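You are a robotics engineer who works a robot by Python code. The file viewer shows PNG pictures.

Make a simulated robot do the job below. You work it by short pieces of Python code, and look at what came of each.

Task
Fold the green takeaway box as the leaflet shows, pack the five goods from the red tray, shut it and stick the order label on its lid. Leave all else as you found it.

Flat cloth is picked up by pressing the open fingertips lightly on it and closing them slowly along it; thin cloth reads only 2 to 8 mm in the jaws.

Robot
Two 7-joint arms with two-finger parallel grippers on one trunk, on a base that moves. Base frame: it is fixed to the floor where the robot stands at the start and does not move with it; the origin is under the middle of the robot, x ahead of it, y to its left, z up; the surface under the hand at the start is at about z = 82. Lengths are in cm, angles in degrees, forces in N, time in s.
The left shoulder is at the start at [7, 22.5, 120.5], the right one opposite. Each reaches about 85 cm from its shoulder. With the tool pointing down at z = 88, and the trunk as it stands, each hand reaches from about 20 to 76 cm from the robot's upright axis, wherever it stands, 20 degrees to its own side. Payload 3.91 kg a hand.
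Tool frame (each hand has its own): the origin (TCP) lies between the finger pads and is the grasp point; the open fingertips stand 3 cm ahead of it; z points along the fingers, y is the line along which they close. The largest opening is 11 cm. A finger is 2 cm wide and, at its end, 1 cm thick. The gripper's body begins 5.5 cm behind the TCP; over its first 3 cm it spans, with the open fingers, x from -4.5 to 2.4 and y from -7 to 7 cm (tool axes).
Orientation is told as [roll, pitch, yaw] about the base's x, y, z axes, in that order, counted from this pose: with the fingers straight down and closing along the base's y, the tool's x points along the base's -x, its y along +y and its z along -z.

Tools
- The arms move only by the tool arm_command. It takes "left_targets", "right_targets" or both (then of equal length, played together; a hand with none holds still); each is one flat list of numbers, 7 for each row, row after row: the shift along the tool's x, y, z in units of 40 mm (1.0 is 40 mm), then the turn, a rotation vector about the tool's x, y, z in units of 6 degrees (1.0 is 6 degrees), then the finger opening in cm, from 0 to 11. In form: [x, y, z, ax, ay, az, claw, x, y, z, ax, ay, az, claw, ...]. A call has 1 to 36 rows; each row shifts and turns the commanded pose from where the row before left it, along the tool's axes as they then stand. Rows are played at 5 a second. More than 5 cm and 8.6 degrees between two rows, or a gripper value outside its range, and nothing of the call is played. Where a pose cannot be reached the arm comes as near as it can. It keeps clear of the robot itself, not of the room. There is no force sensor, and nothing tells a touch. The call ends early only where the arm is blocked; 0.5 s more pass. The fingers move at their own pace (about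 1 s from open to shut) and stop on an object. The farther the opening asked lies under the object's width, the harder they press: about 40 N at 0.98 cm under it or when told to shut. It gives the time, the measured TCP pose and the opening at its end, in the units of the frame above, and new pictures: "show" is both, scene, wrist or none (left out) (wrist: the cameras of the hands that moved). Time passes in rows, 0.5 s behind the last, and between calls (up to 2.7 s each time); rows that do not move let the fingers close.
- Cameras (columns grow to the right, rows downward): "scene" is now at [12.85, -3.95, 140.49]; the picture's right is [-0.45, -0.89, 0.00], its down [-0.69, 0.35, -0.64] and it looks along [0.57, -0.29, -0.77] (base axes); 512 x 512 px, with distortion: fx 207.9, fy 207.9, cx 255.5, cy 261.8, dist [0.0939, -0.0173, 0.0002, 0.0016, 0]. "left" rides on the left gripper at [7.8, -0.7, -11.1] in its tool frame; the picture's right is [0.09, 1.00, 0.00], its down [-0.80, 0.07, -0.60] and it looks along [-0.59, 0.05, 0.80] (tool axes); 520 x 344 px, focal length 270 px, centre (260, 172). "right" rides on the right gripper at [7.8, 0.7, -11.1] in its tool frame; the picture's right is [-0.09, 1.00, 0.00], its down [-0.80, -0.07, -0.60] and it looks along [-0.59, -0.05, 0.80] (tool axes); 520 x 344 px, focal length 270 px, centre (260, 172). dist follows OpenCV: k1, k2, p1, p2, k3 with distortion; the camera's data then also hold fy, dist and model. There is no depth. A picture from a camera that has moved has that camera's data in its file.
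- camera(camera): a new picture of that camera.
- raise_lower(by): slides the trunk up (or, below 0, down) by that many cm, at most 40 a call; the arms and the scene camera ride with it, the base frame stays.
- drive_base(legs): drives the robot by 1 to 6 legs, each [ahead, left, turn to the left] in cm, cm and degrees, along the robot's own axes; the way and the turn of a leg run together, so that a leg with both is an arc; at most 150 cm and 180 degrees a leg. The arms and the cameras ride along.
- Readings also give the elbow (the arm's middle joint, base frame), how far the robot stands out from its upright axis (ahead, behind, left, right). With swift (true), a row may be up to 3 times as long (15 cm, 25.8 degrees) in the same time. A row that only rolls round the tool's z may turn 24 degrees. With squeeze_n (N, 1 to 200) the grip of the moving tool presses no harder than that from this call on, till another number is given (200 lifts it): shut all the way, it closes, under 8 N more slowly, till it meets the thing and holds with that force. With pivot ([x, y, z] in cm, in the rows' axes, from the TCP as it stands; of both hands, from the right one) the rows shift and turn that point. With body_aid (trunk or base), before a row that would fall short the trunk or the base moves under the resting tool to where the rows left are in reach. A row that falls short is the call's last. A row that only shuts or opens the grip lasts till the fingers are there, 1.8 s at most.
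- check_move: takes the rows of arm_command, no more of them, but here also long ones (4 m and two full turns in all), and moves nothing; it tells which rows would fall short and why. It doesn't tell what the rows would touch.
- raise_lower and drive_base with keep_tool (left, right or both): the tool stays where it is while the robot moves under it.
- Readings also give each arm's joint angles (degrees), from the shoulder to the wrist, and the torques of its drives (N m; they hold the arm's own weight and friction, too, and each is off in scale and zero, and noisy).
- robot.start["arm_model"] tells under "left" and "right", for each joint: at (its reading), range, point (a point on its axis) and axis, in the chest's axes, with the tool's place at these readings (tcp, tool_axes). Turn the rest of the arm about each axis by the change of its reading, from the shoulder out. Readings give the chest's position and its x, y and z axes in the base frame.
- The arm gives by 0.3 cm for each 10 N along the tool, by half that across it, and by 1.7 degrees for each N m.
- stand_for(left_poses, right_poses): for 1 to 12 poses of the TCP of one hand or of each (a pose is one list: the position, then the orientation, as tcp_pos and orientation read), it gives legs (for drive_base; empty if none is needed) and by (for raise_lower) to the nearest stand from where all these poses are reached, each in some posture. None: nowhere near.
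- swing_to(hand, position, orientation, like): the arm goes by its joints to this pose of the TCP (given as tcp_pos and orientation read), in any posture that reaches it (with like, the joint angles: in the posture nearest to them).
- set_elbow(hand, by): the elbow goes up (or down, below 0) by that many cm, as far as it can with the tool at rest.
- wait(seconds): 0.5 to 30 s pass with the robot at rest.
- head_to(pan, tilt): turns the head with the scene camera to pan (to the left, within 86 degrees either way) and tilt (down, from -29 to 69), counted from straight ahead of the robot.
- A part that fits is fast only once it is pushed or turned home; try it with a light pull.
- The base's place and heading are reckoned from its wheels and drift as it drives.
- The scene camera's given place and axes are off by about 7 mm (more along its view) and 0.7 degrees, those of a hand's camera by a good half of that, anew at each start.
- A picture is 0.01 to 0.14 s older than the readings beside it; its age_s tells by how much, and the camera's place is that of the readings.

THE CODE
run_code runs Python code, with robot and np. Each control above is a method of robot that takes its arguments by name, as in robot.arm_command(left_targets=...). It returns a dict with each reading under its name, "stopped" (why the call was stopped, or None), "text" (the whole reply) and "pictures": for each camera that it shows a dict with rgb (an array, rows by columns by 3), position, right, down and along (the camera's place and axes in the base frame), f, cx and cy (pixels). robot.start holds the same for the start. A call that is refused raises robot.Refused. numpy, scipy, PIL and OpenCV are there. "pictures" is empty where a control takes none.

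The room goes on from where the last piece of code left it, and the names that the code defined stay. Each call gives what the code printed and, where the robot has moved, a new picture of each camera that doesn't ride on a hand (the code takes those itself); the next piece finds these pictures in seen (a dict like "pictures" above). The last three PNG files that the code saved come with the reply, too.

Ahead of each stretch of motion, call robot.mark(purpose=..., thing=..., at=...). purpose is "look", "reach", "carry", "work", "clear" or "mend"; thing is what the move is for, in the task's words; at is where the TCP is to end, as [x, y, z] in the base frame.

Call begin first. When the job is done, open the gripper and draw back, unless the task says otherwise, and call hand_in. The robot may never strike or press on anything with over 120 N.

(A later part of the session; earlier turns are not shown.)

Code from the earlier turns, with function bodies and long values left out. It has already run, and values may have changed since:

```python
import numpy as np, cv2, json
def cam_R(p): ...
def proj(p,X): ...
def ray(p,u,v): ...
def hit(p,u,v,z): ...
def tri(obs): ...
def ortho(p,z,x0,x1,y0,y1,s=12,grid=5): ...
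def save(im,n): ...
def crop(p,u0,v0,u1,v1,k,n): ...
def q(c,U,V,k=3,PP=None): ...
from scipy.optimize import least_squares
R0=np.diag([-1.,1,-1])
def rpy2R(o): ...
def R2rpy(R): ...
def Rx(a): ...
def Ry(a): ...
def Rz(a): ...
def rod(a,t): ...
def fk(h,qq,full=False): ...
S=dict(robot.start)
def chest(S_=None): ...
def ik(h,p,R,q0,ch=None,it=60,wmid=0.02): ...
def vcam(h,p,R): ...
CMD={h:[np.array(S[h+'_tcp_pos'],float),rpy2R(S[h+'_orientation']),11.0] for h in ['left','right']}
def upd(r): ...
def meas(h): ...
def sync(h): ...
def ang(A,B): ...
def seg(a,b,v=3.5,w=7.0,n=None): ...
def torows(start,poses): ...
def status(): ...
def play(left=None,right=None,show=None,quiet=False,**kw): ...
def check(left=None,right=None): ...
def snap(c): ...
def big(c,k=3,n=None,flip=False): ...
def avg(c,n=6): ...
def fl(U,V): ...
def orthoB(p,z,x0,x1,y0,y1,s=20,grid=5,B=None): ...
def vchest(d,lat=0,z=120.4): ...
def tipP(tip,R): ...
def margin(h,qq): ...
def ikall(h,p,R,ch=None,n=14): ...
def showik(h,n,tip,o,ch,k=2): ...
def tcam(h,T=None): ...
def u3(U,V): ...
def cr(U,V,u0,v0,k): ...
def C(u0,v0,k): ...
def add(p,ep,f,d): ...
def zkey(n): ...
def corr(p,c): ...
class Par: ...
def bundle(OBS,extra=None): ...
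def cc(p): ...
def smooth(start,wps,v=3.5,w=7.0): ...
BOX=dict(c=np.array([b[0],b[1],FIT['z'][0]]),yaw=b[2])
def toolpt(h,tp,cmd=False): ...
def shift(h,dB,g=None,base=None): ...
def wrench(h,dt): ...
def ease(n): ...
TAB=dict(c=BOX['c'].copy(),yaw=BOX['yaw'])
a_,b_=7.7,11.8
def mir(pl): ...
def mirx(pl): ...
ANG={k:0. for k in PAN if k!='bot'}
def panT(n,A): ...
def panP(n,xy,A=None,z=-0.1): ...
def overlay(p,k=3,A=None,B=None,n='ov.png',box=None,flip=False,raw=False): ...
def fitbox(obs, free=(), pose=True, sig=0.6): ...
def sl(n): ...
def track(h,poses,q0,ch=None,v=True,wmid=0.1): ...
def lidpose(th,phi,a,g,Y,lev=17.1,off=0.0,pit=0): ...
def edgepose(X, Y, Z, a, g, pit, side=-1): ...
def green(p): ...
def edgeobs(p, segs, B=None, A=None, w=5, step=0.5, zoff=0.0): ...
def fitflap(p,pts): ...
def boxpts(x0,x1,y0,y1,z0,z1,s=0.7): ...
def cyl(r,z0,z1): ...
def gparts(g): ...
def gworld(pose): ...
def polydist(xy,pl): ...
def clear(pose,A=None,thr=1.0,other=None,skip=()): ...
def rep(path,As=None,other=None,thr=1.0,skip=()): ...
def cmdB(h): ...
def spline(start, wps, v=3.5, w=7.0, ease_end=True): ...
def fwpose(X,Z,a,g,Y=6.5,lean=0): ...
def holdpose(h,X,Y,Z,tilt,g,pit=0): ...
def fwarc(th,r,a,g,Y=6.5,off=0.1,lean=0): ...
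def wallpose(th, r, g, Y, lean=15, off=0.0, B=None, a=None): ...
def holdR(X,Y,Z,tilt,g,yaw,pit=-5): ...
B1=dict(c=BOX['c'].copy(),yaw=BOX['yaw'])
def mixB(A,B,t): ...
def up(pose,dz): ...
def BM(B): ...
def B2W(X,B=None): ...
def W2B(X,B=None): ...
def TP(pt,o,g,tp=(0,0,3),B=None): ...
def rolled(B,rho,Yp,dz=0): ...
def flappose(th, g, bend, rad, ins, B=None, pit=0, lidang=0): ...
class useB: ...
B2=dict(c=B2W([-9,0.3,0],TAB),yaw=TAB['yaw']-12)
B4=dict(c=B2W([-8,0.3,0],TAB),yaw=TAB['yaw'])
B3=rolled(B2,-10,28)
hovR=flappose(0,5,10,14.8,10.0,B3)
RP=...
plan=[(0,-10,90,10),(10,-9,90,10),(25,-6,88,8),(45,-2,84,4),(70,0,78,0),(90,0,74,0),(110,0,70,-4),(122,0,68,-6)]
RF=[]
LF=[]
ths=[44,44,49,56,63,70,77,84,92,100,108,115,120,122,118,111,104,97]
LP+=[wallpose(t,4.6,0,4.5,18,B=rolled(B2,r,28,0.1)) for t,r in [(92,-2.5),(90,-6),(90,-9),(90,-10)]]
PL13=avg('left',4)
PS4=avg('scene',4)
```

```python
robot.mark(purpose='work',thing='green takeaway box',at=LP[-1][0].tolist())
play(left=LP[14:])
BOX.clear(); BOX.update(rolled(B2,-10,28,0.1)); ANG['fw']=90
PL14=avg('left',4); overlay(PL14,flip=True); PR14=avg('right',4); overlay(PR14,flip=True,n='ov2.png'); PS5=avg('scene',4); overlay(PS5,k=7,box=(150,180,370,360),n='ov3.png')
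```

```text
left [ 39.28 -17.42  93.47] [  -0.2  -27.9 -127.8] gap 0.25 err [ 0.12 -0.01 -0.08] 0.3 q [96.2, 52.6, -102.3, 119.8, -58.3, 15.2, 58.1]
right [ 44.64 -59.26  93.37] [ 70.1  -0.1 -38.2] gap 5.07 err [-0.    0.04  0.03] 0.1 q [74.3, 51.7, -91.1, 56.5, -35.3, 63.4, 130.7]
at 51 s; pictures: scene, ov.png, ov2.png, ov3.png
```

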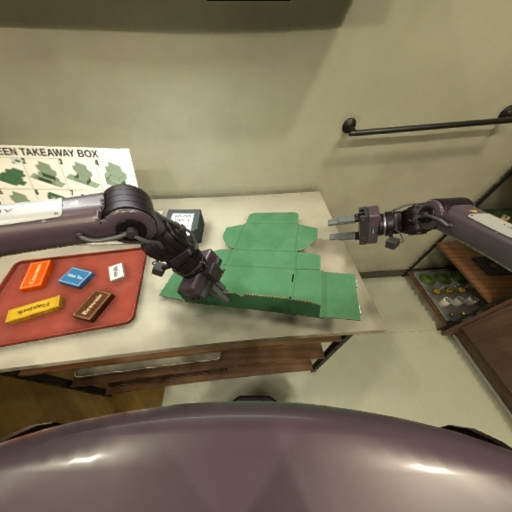

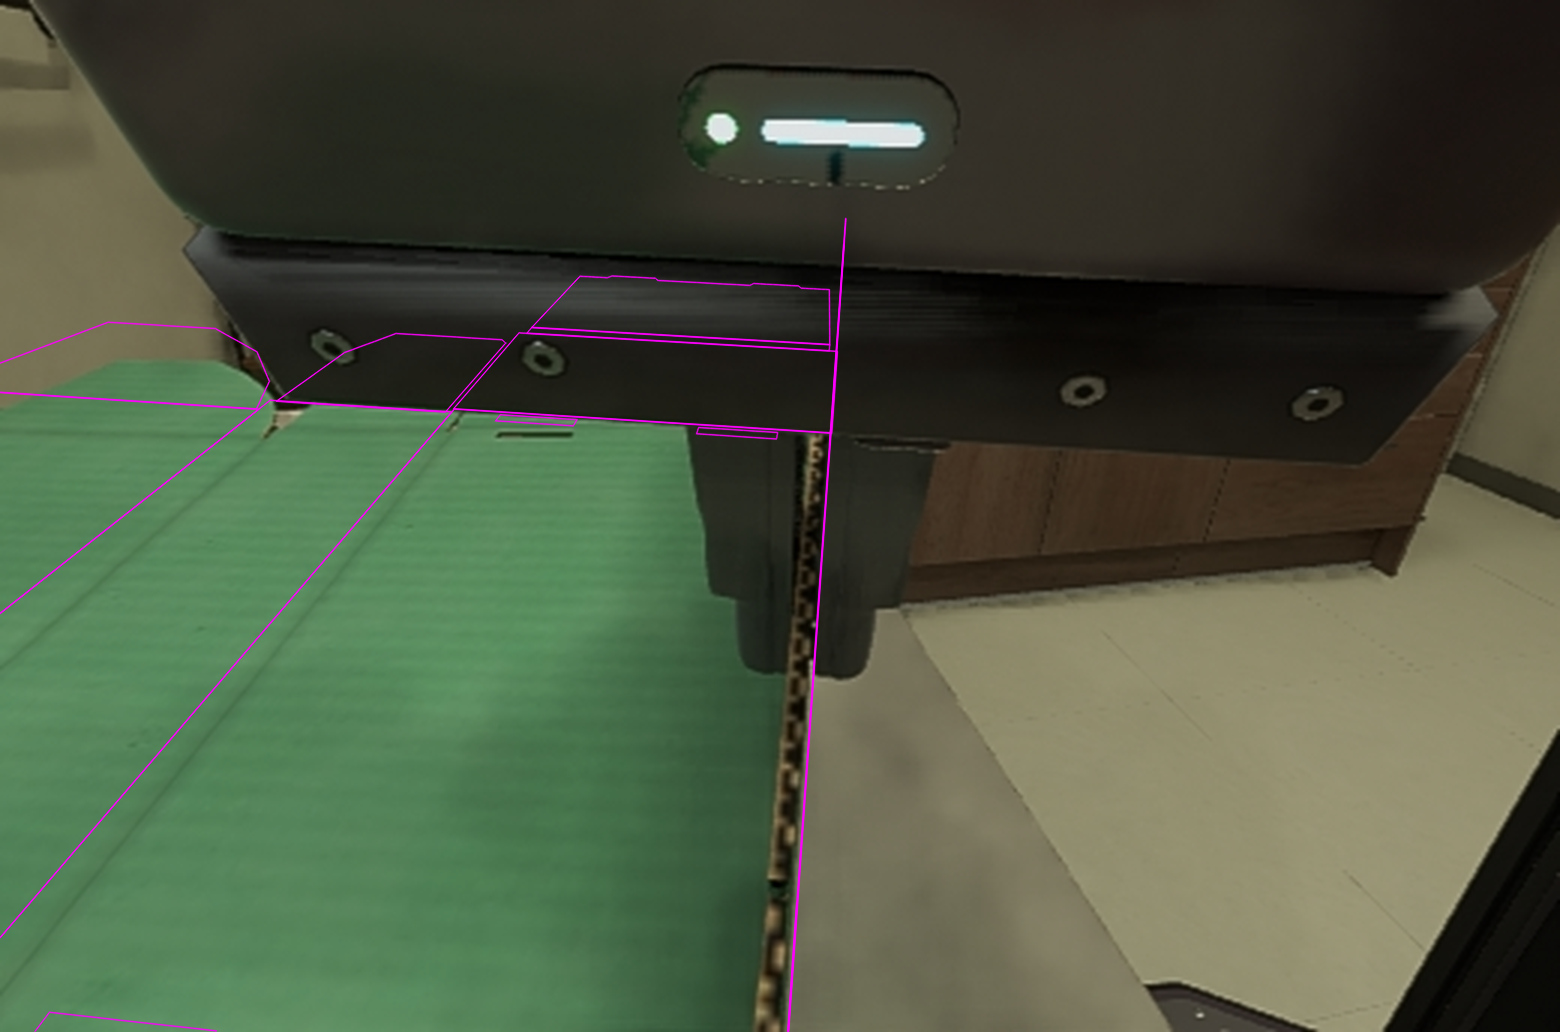

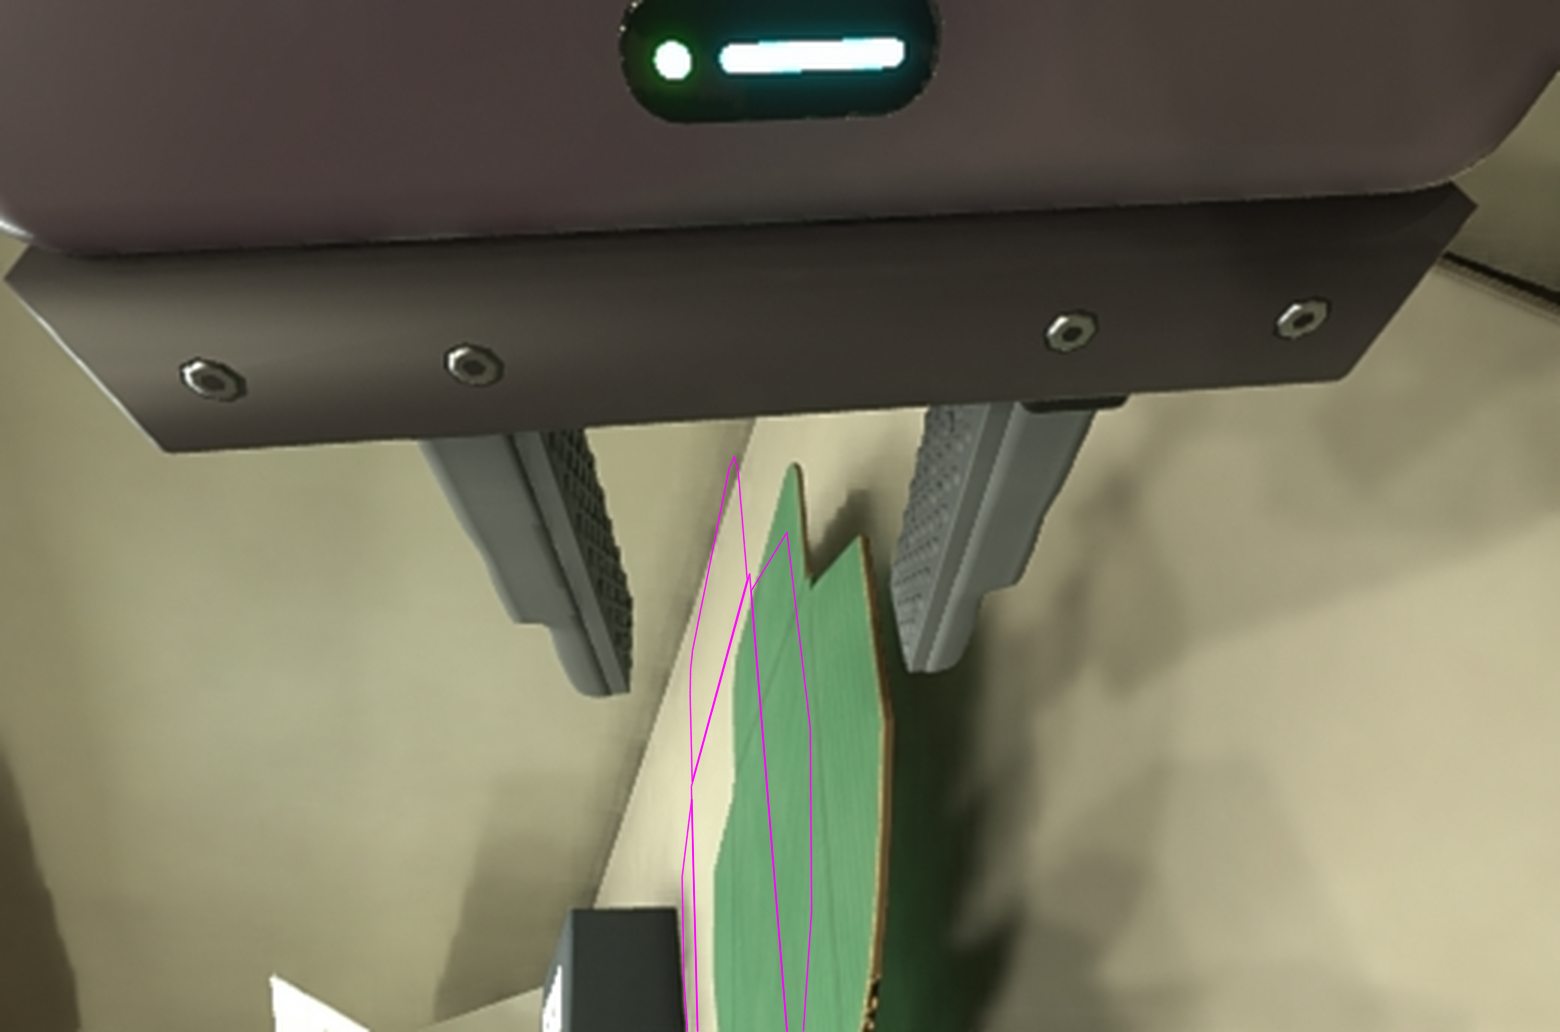

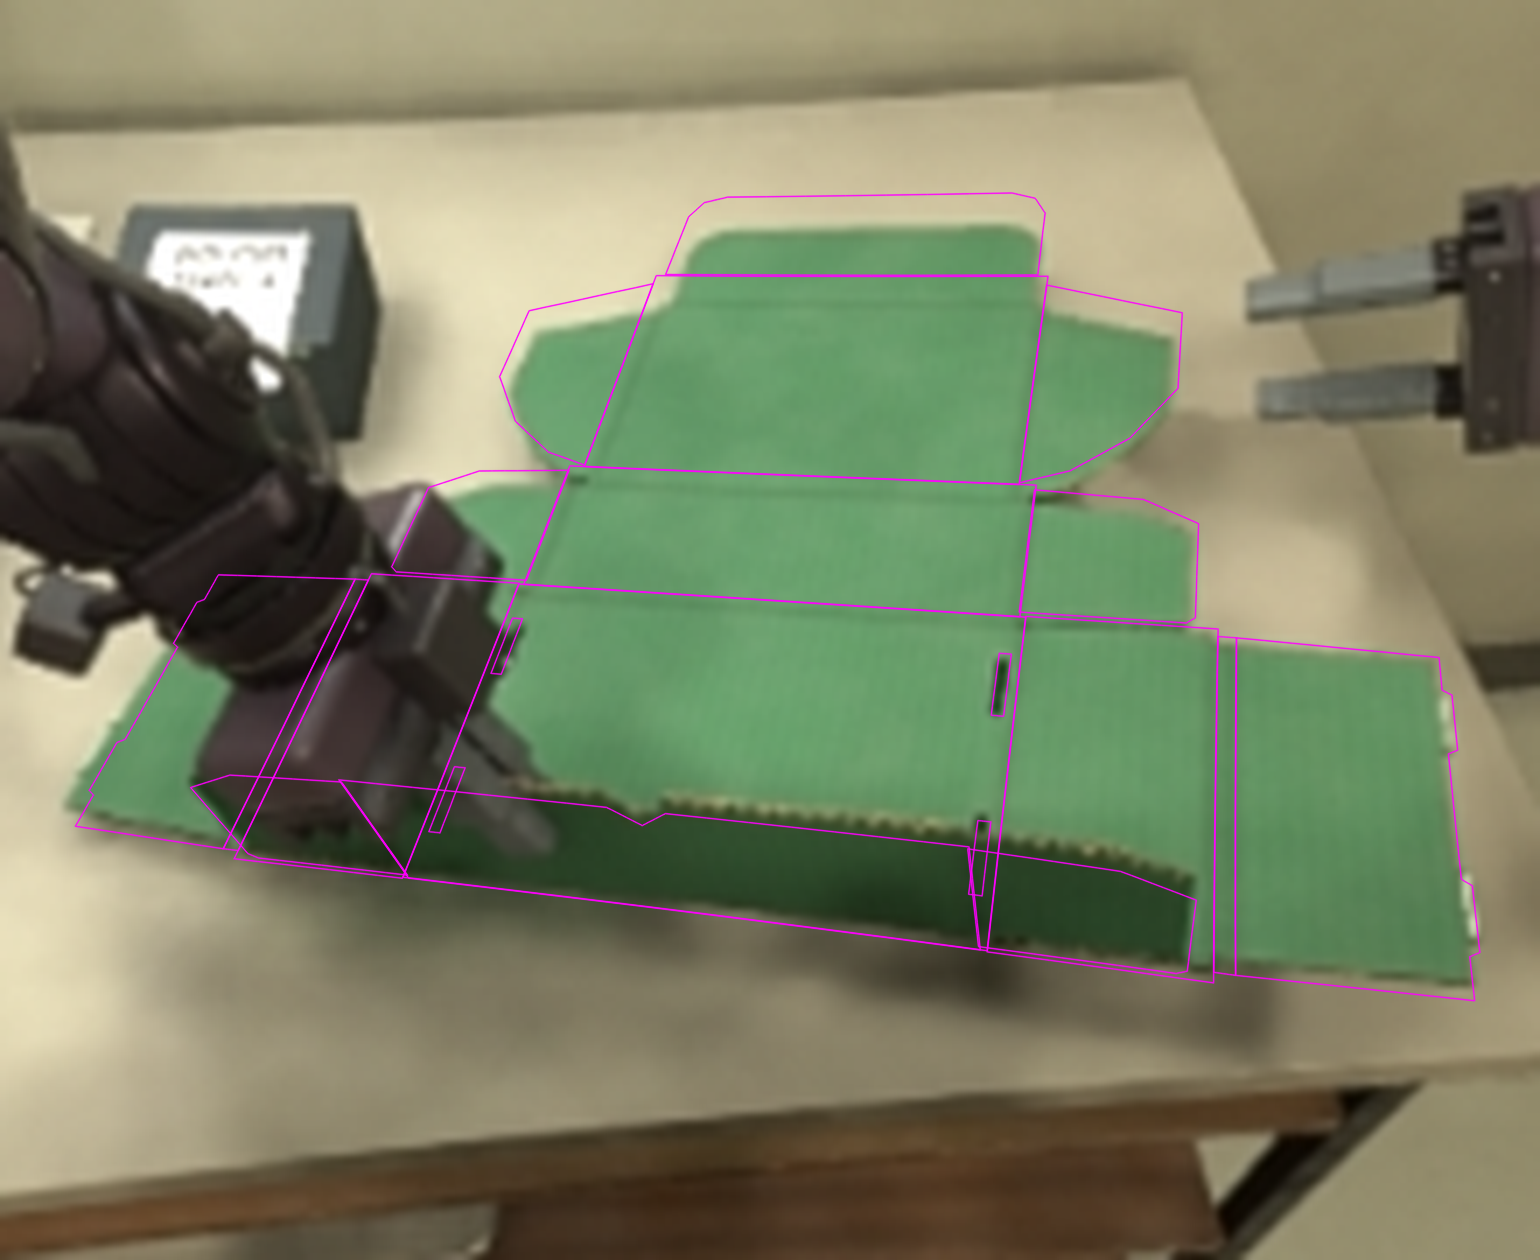

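```python
def fitbox(obs,free=(),pose=(10,10,0.001,0.001,0.001,10),sig=0.6,asig=200):
    # pose: allowed change of x,y,z,roll,pitch,yaw
    x0=np.array([0]*6+[ANG[k] for k in free],float); cs={id(o[0]):cc(o[0]) for o in obs}
    def mk(x):
        B=dict(c=BOX['c']+Rz(BOX['yaw'])@x[:3],yaw=BOX['yaw']+x[5],roll=BOX.get('roll',0)+x[3],pitch=BOX.get('pitch',0)+x[4]); A=dict(ANG); A.update(zip(free,x[6:])); return B,A
    def res(x):
        B,A=mk(x); r=[(proj(cs[id(p)],B2W(panP(n,xy,A,0 if n=='bot' else -0.1),B))-uv)/sig for p,n,xy,uv in obs]
        return np.r_[np.ravel(r),x[:6]/np.array(pose),(x[6:]-x0[6:])/asig]
    so=least_squares(res,x0,loss='soft_l1',f_scale=2); B,A=mk(so.x)
    sd=np.sqrt(np.diag(np.linalg.inv(so.jac.T@so.jac)))
    print('shift',np.round(so.x[:6],2),{k:(float(round(A[k],1)),float(round(s,1))) for k,s in zip(free,sd[6:])},'res',np.round(np.linalg.norm(res(so.x)[:2*len(obs)].reshape(-1,2),axis=1)*sig,1))
    BOX.update(B); ANG.update(A)
sc=C(150,180,7)
ob=[(PR14,'lid',(29.45,-10.78),fl(811,584)),(PR14,'dR',(27.05,-17.5),fl(863,536)),(PR14,'dR',(21.7,-17.5),fl(887,718))]
ob+=[(PL14,'bot',sl('so BR'),fl(497,435)),(PL14,'bot',sl('si BR'),fl(573,435)),(PL14,'bot',sl('slit BR'),fl(449,429)),(PL14,'lid',(15.5,-10.78),fl(265,436)),(PL14,'dR',(27.05,-17.5),fl(115,361))]
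ob+=[(PS5,'bot',sl(n),sc(*uv)) for n,uv in {'so BR':(1003,659),'si BR':(997,715),'wo BR':(1438,658),'wo FR':(1470,986),'wo FL':(68,806)}.items()]
ob+=[(PS5,'dR',(27.05,-17.5),sc(1172,340)),(PS5,'dL',(27.05,17.5),sc(539,334)),(PS5,'fw',(-15.24,1.09),sc(611,795)),(PS5,'fw',(-15.24,-1.09),sc(666,801)),(PS5,'fw',(-13.48,-18.65),sc(1193,878))]
Bnom=dict(BOX)
fitbox(ob,free=['fw','bw','lid','dR'],pose=(2,2,2,5,5,5),asig=5)
print(np.round(W2B([B2W([-a_,4.5,-0.1])],Bnom),2))
overlay(PR14,flip=True)
```

```text
shift [ 0.23 -0.02 -0.27  0.26  4.54  0.05] {'fw': (86.7, 1.6), 'bw': (1.4, 1.2), 'lid': (-0.1, 1.0), 'dR': (1.5, 0.6)} res [1.6 1.9 0.5 0.5 0.8 0.4 1.  2.9 0.3 0.4 1.2 0.7 1.4 0.9 0.2 0.7 0.5 1.1]
[[-7.46  4.52  0.26]]
at 51 s; pictures: ov.png
```

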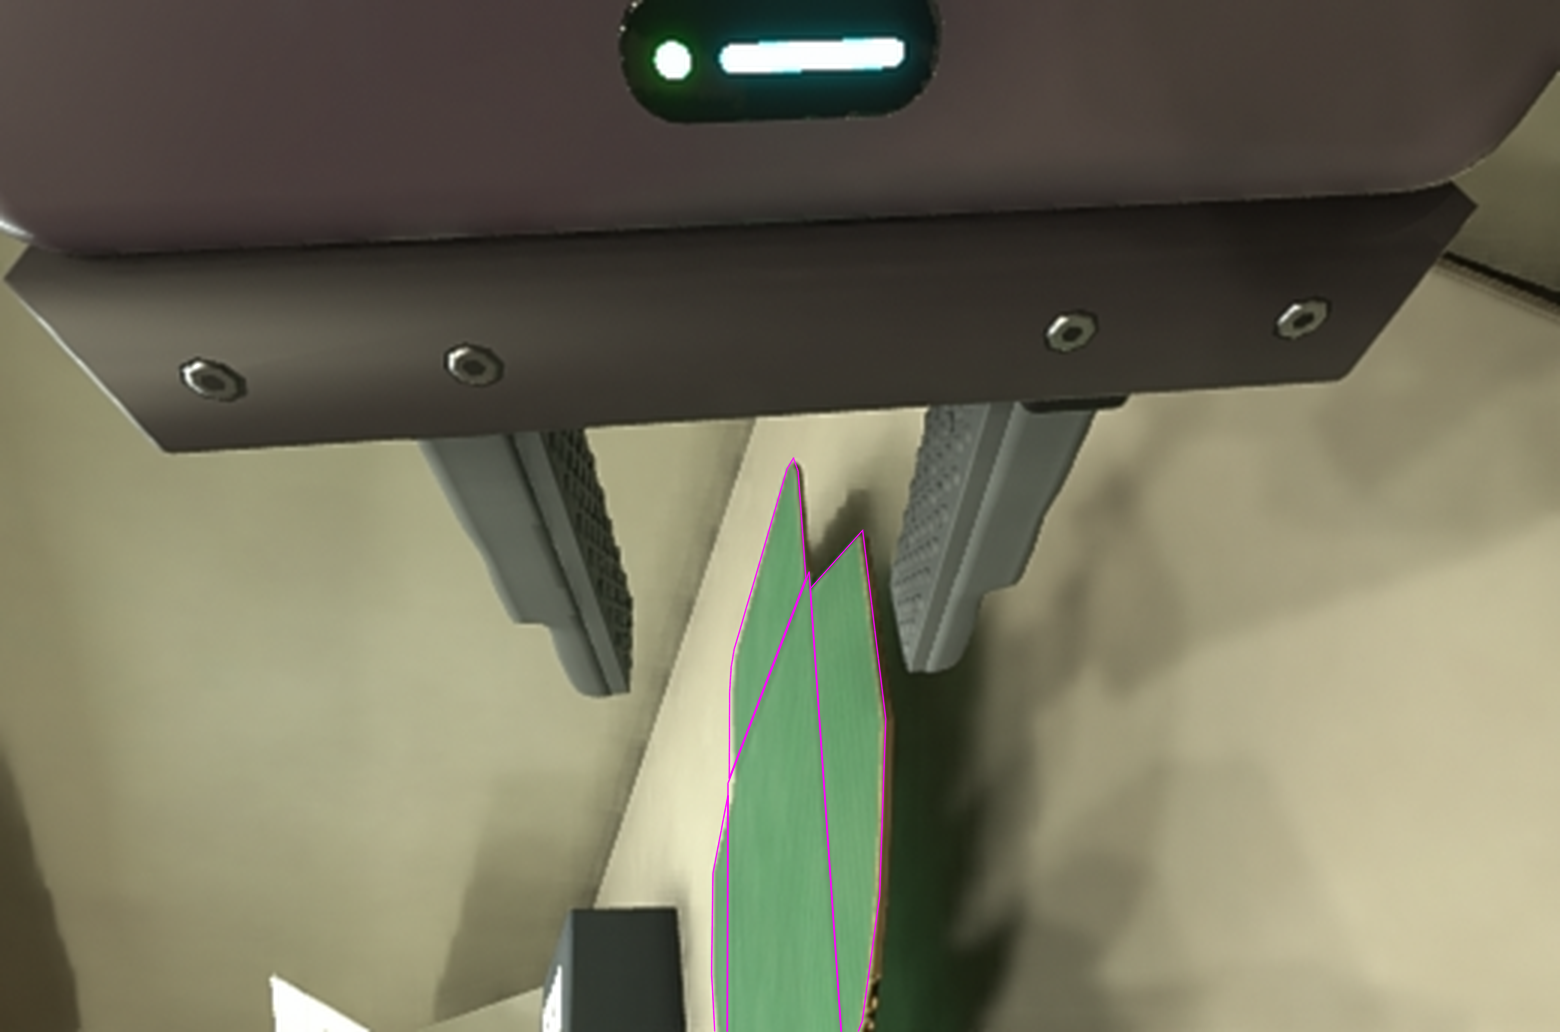

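```python
bw0,lid0=ANG['bw'],ANG['lid']
wp=[flappose(bw0,g,10,14.8,i,lidang=lid0) for g,i in [(5,7.2),(4.5,4.6),(3.6,2.4),(2.6,1.1),(1.3,0.8),(0,0.8),(0,0.8)]]
wp=[[p+R@[0,-d,0],R,g] for (p,R,g),d in zip(wp,[0.4,0.5,0.4,0.3,0.1,0,0])]
rep(wp,thr=1.2); check(right=wp)
robot.mark(purpose='reach',thing='green takeaway box',at=wp[-1][0].tolist())
play(right=wp); ANG['dR']=10
PR15=avg('right',4); overlay(PR15,flip=True); PL15=avg('left',4); overlay(PL15,flip=True,n='ov2.png')
```

```text
2 f-/dR 1.1
  3 f+/dR 1.1, f-/dR 0.6
  4 f+/lid 0.9, f-/lid 1.0, f+/dR 0.6, f-/dR -0.1
  5 f+/lid 0.7, f-/lid 0.7, f+/dR 0.0, f-/dR -0.1
  6 f+/lid 0.7, f-/lid 0.7, f+/dR 0.0, f-/dR -0.1
every row is in reach
left [ 39.3  -17.41  93.51] [ 1.000e-01 -2.810e+01 -1.281e+02] gap 0.25 err [ 0.14  0.   -0.04] 0.2 q [95.4, 52.6, -102.9, 119.5, -57.4, 14.4, 57.1]
right [ 50.03 -52.83  88.62] [ 70.2   3.1 -38.4] gap 0.22 err [0.03 0.02 0.06] 0.3 q [67.4, 39.2, -86.7, 48.7, -33.8, 58.1, 131.8]
at 53 s; pictures: scene, ov.png, ov2.png
```

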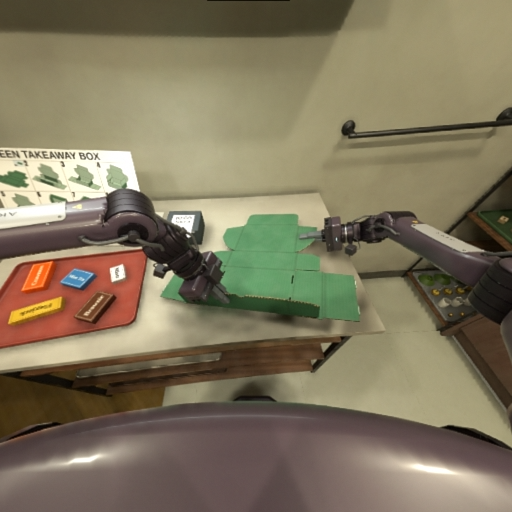

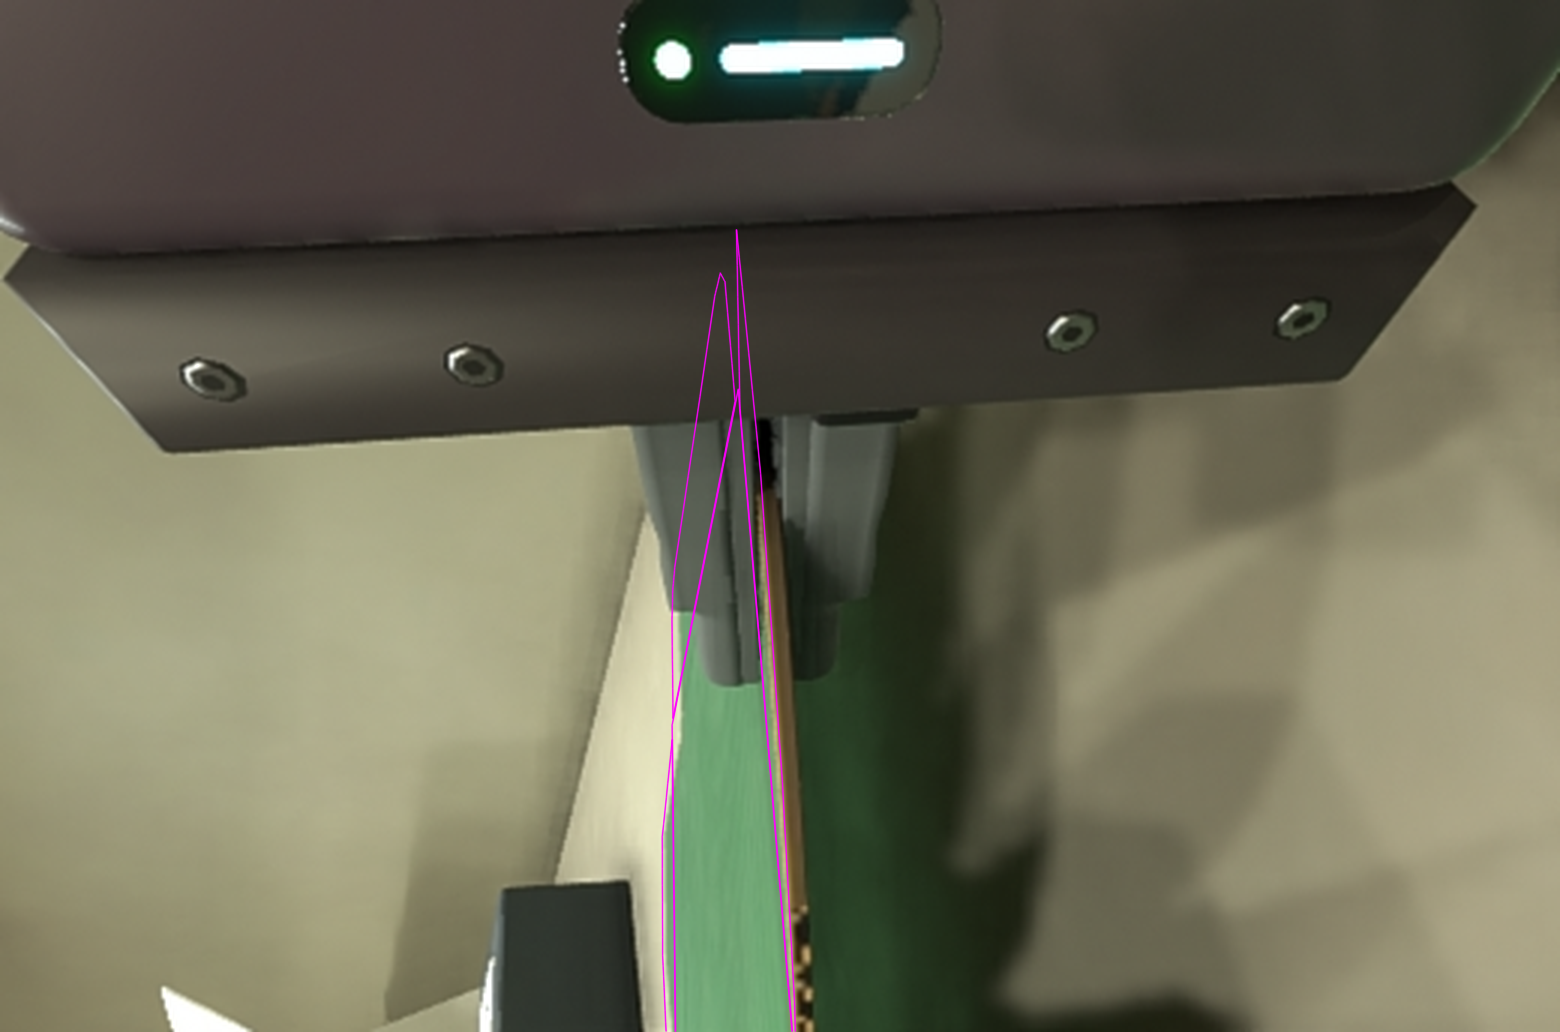

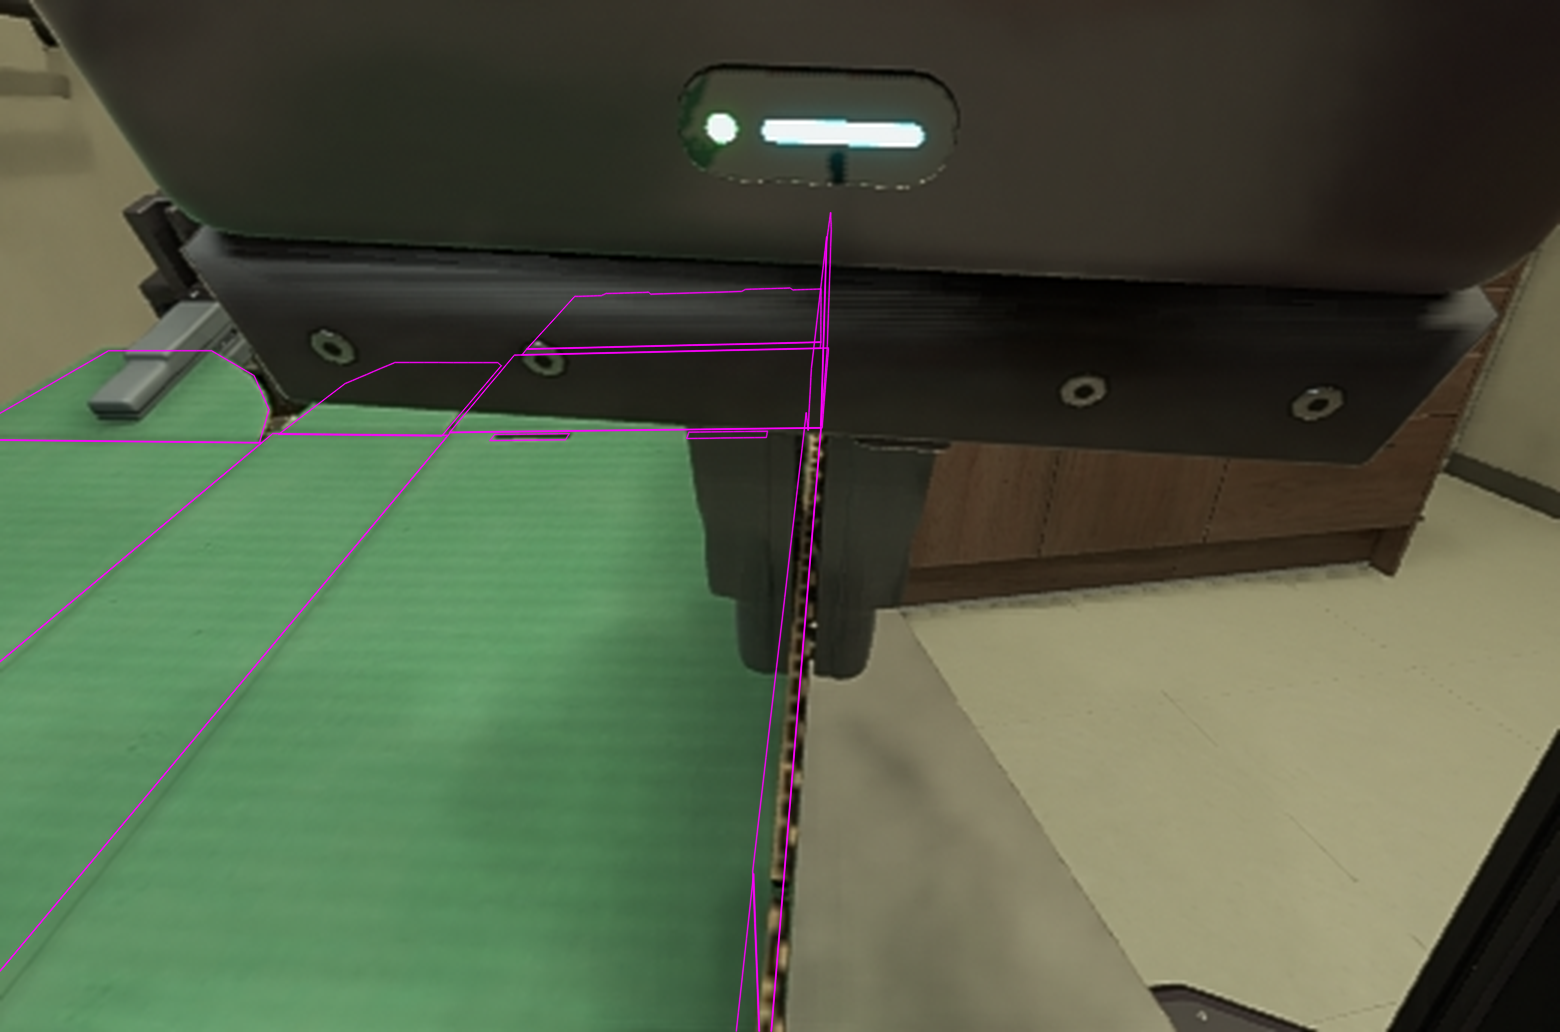

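```python
ANG['fw']=85.5
def panW(n,A,B):
    R,t=panT(n,A); return BM(B)@R,B2W(t,B)
def getrel(h,n):
    R,t=panW(n,ANG,BOX); return (n,R.T@(CMD[h][0]-t),R.T@CMD[h][1])
def fromrel(rel,A,B,g=0.):
    R,t=panW(rel[0],dict(ANG,**A),B); return [t+R@rel[1],R@rel[2],g]
def mixB(A,B,t): return {k:A.get(k,0)+(B.get(k,0)-A.get(k,0))*t for k in['c','yaw','roll','pitch']}
relL=getrel('left','fw'); relR=getrel('right','dR'); Bs=dict(BOX)
B4=dict(c=B2W([-7.5,0.3,0.25],TAB),yaw=TAB['yaw'])
def sstep(x): x=np.clip(x,0,1); return x*x*(3-2*x)
ths=[5,11,18,25,32,39,46,53,60,67,74,81,88,95,102,109,116,122,127,130]
ST=[]
for th in ths:
    B=mixB(Bs,B4,sstep((th-18)/75)); A=dict(bw=th,lid=np.interp(th,[0,100,130],[lid0,0,-5]),dR=np.interp(th,[0,30,90,130],[10,10,0,-8]),fw=np.interp(th,[0,30,70,130],[85.5,85.5,84,60])); ST.append((A,B))
LF=[fromrel(relL,A,B) for A,B in ST]; RF=[fromrel(relR,A,B) for A,B in ST]
for (A,B),l,r_ in zip(ST,LF,RF):
    with useB(B):
        c1=clear(r_,dict(ANG,**A),2.0,l,skip=['dR','lid']); c2=clear(l,dict(ANG,**A),2.0,skip=['fw'])
        if c1 or c2: print(A['bw'],c1,c2)
print(max(ang(a[1],b[1]) for a,b in zip([CMD['right']]+RF,RF)),max(np.linalg.norm(a[0]-b[0]) for a,b in zip([CMD['right']]+RF,RF)))
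check(left=LF,right=RF)
_=track('left',LF[::3]+LF[-1:],S['left_joint angles']); _=track('right',RF[::3]+RF[-1:],S['right_joint angles'])
```

```text
8.448630743784374 1.8094441811844093
every row is in reach
0 [ 90  52 -97 118 -61  13  56] 0.0 0.0 m 23
1 [ 90  52 -97 119 -61  13  56] 0.0 0.0 m 23
2 [ 89  51 -97 121 -61   5  62] 0.0 0.0 m 23
3 [ 87  47 -98 123 -61  -5  70] 0.0 0.0 m 21
4 [  85   44 -100  128  -61  -21   75] 0.0 0.0 m 16
5 [  81   45 -101  133  -58  -34   74] 0.0 0.0 m 11
6 [  77   47 -101  136  -54  -47   68] 0.0 0.0 m 8
7 [  74   47 -100  137  -53  -49   66] 0.0 0.0 m 7
0 [ 65  36 -76  43 -50  55 115] 0.0 0.0 m 34
1 [ 61  45 -66  62 -46  44 105] 0.0 0.0 m 38
2 [ 59  48 -66  69 -38  48  89] 0.0 0.0 m 46
3 [ 58  50 -69  71 -30  59  69] 0.0 0.0 m 54
4 [ 57  53 -74  76 -23  66  50] 0.0 0.0 m 49
5 [ 58  59 -81  85 -18  67  31] 0.0 0.0 m 48
6 [ 61  63 -88  90 -18  65  14] 0.0 0.0 m 50
7 [ 60  63 -88  91 -19  65  10] 0.0 0.0 m 50
at 53 s; pictures: scene
```

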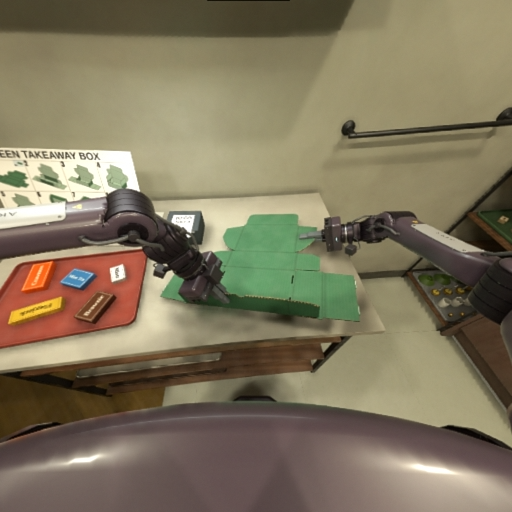

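```python
robot.mark(purpose='work',thing='green takeaway box',at=RF[-1][0].tolist())
play(left=LF[:10],right=RF[:10]); ANG.update(ST[9][0]); BOX.update(ST[9][1])
PL16=avg('left',3); overlay(PL16,flip=True); PS6=avg('scene',3); overlay(PS6,k=7,box=(150,160,370,350),n='ov3.png')
```

```text
left [ 37.45 -18.9   90.55] [   4.2  -20.7 -121.4] gap 0.25 err [ 0.1   0.04 -0.07] 1.0 q [92.6, 46.4, -104.2, 123.6, -57.6, -2.6, 70.6]
right [ 46.85 -47.27  97.91] [ 79.2 -65.9 -23.4] gap 0.22 err [ 0.02 -0.26  0.18] 0.4 q [66.1, 52.9, -87.2, 74.9, -6.1, 59.5, 86.3]
at 56 s; pictures: scene, ov.png, ov3.png
```

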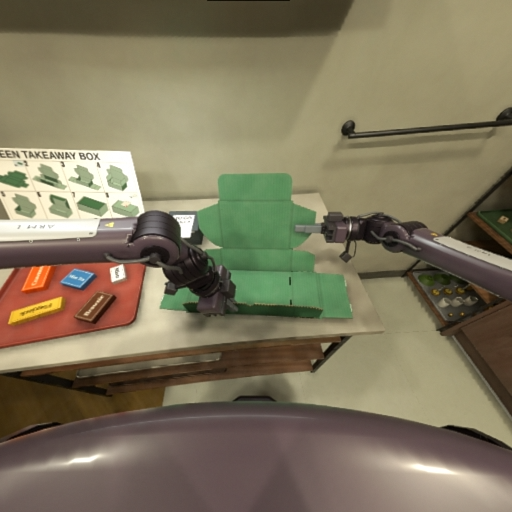

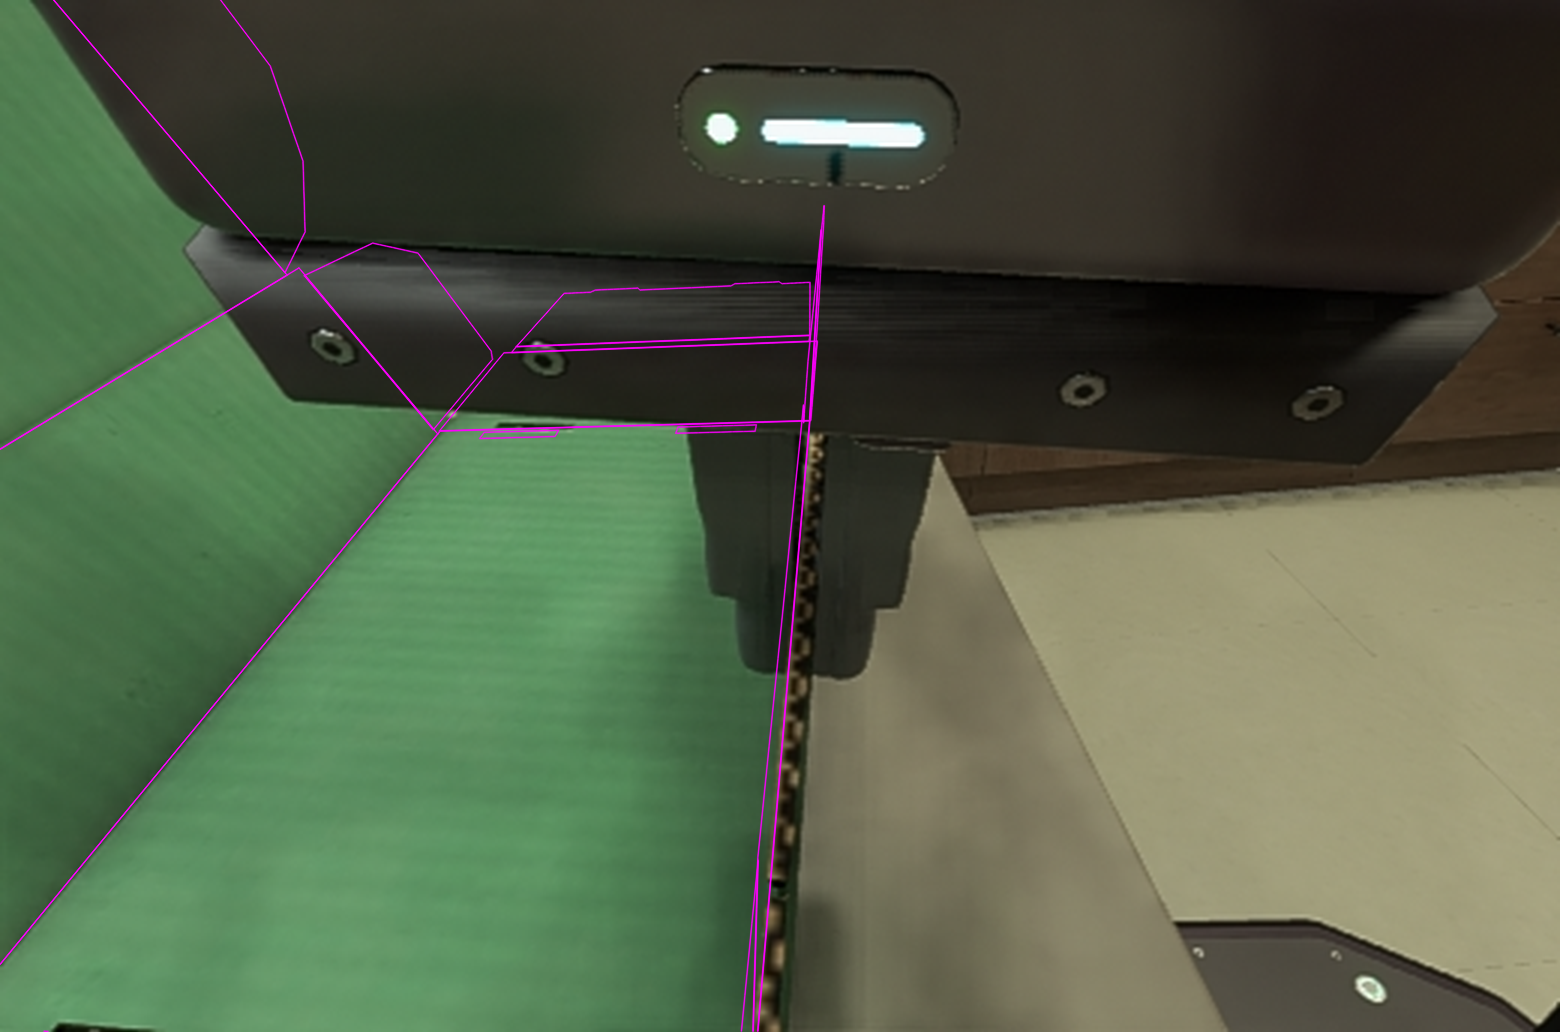

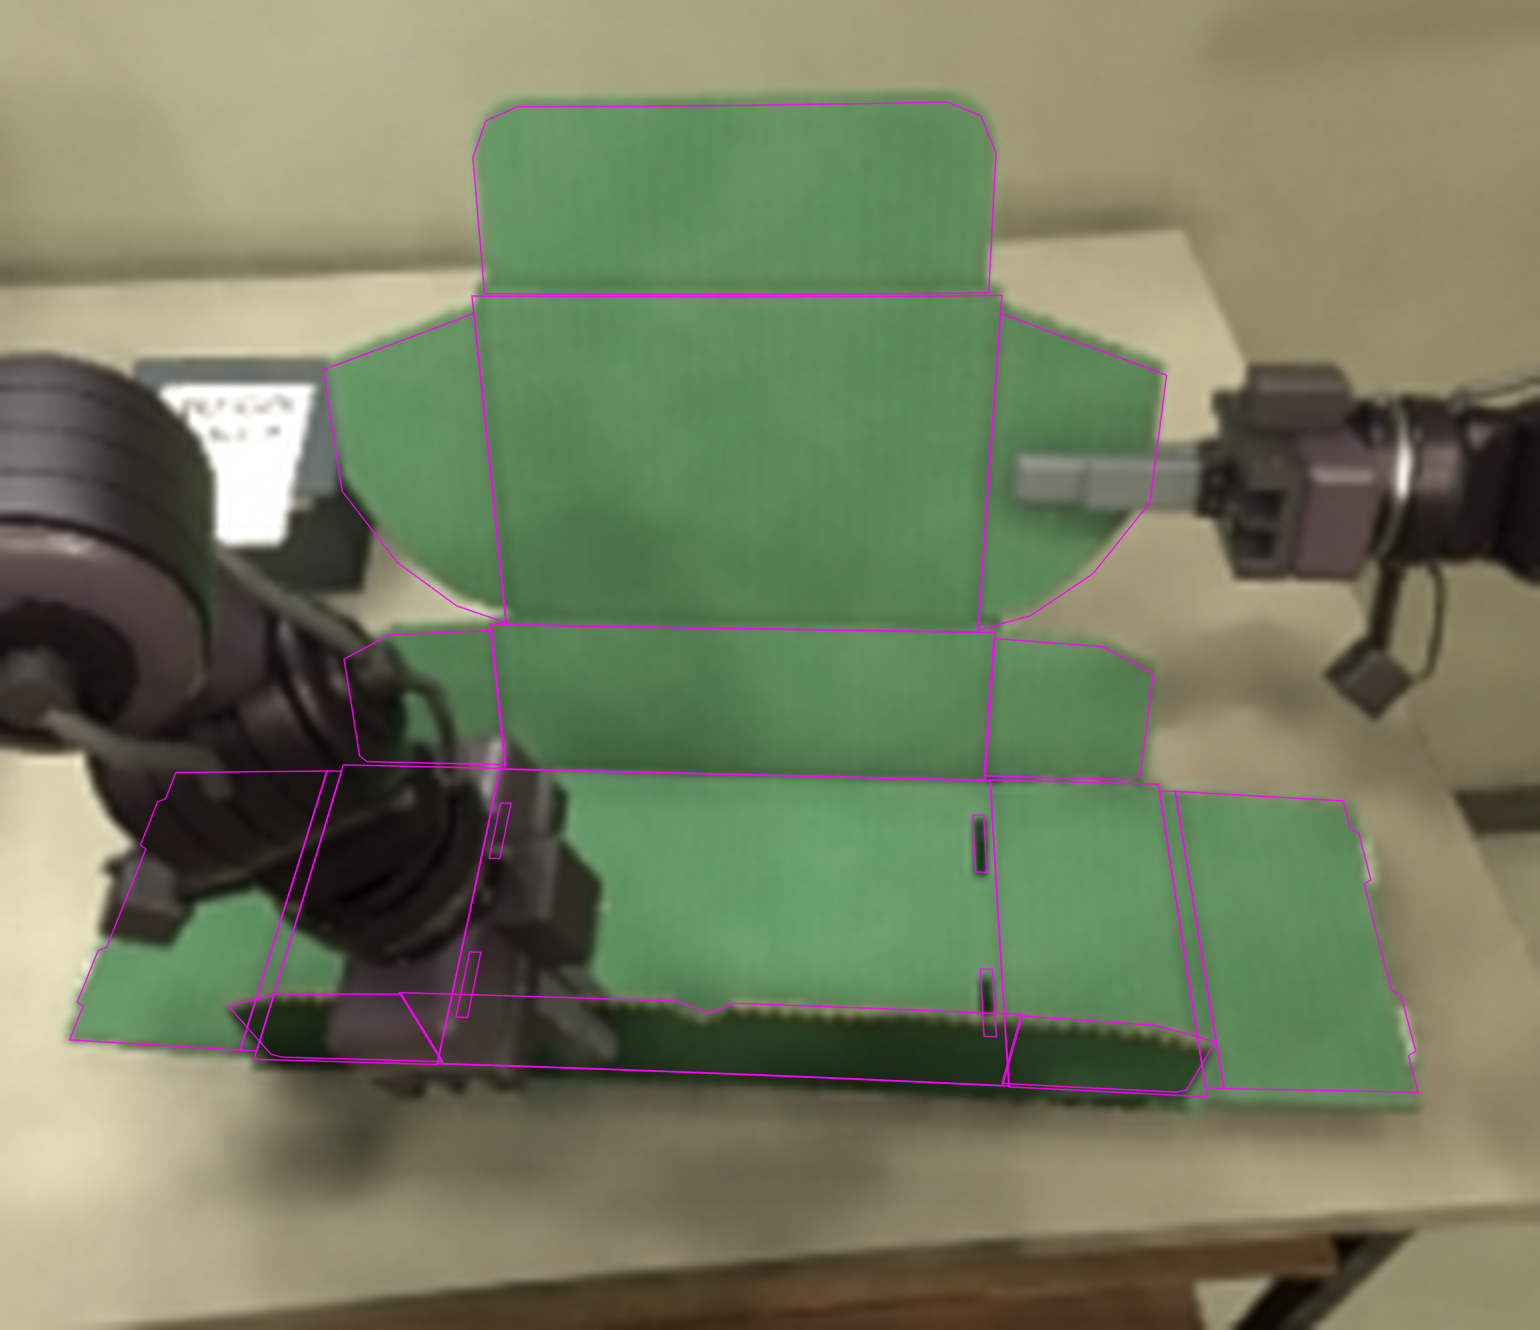

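```python
play(left=LF[10:],right=RF[10:]); ANG.update(ST[-1][0]); BOX.update(ST[-1][1])
PR17=avg('right',3); overlay(PR17,flip=True); PL17=avg('left',3); overlay(PL17,flip=True,n='ov2.png'); PS7=avg('scene',3); overlay(PS7,k=7,box=(150,190,370,370),n='ov3.png')
```

```text
left [ 34.29 -18.54  88.73] [  31.2  -15.7 -125.7] gap 0.25 err [ 0.02 -0.08  0.28] 0.2 q [87.5, 44.2, -113.4, 137.9, -47.5, -46.9, 71.0]
right [ 34.96 -41.25  94.49] [-82.3 -54.4 153.8] gap 0.22 err [ 0.02 -0.12  0.07] 0.7 q [78.2, 62.4, -116.2, 92.3, 10.6, 64.5, 28.1]
at 58 s; pictures: scene, ov.png, ov2.png, ov3.png
```

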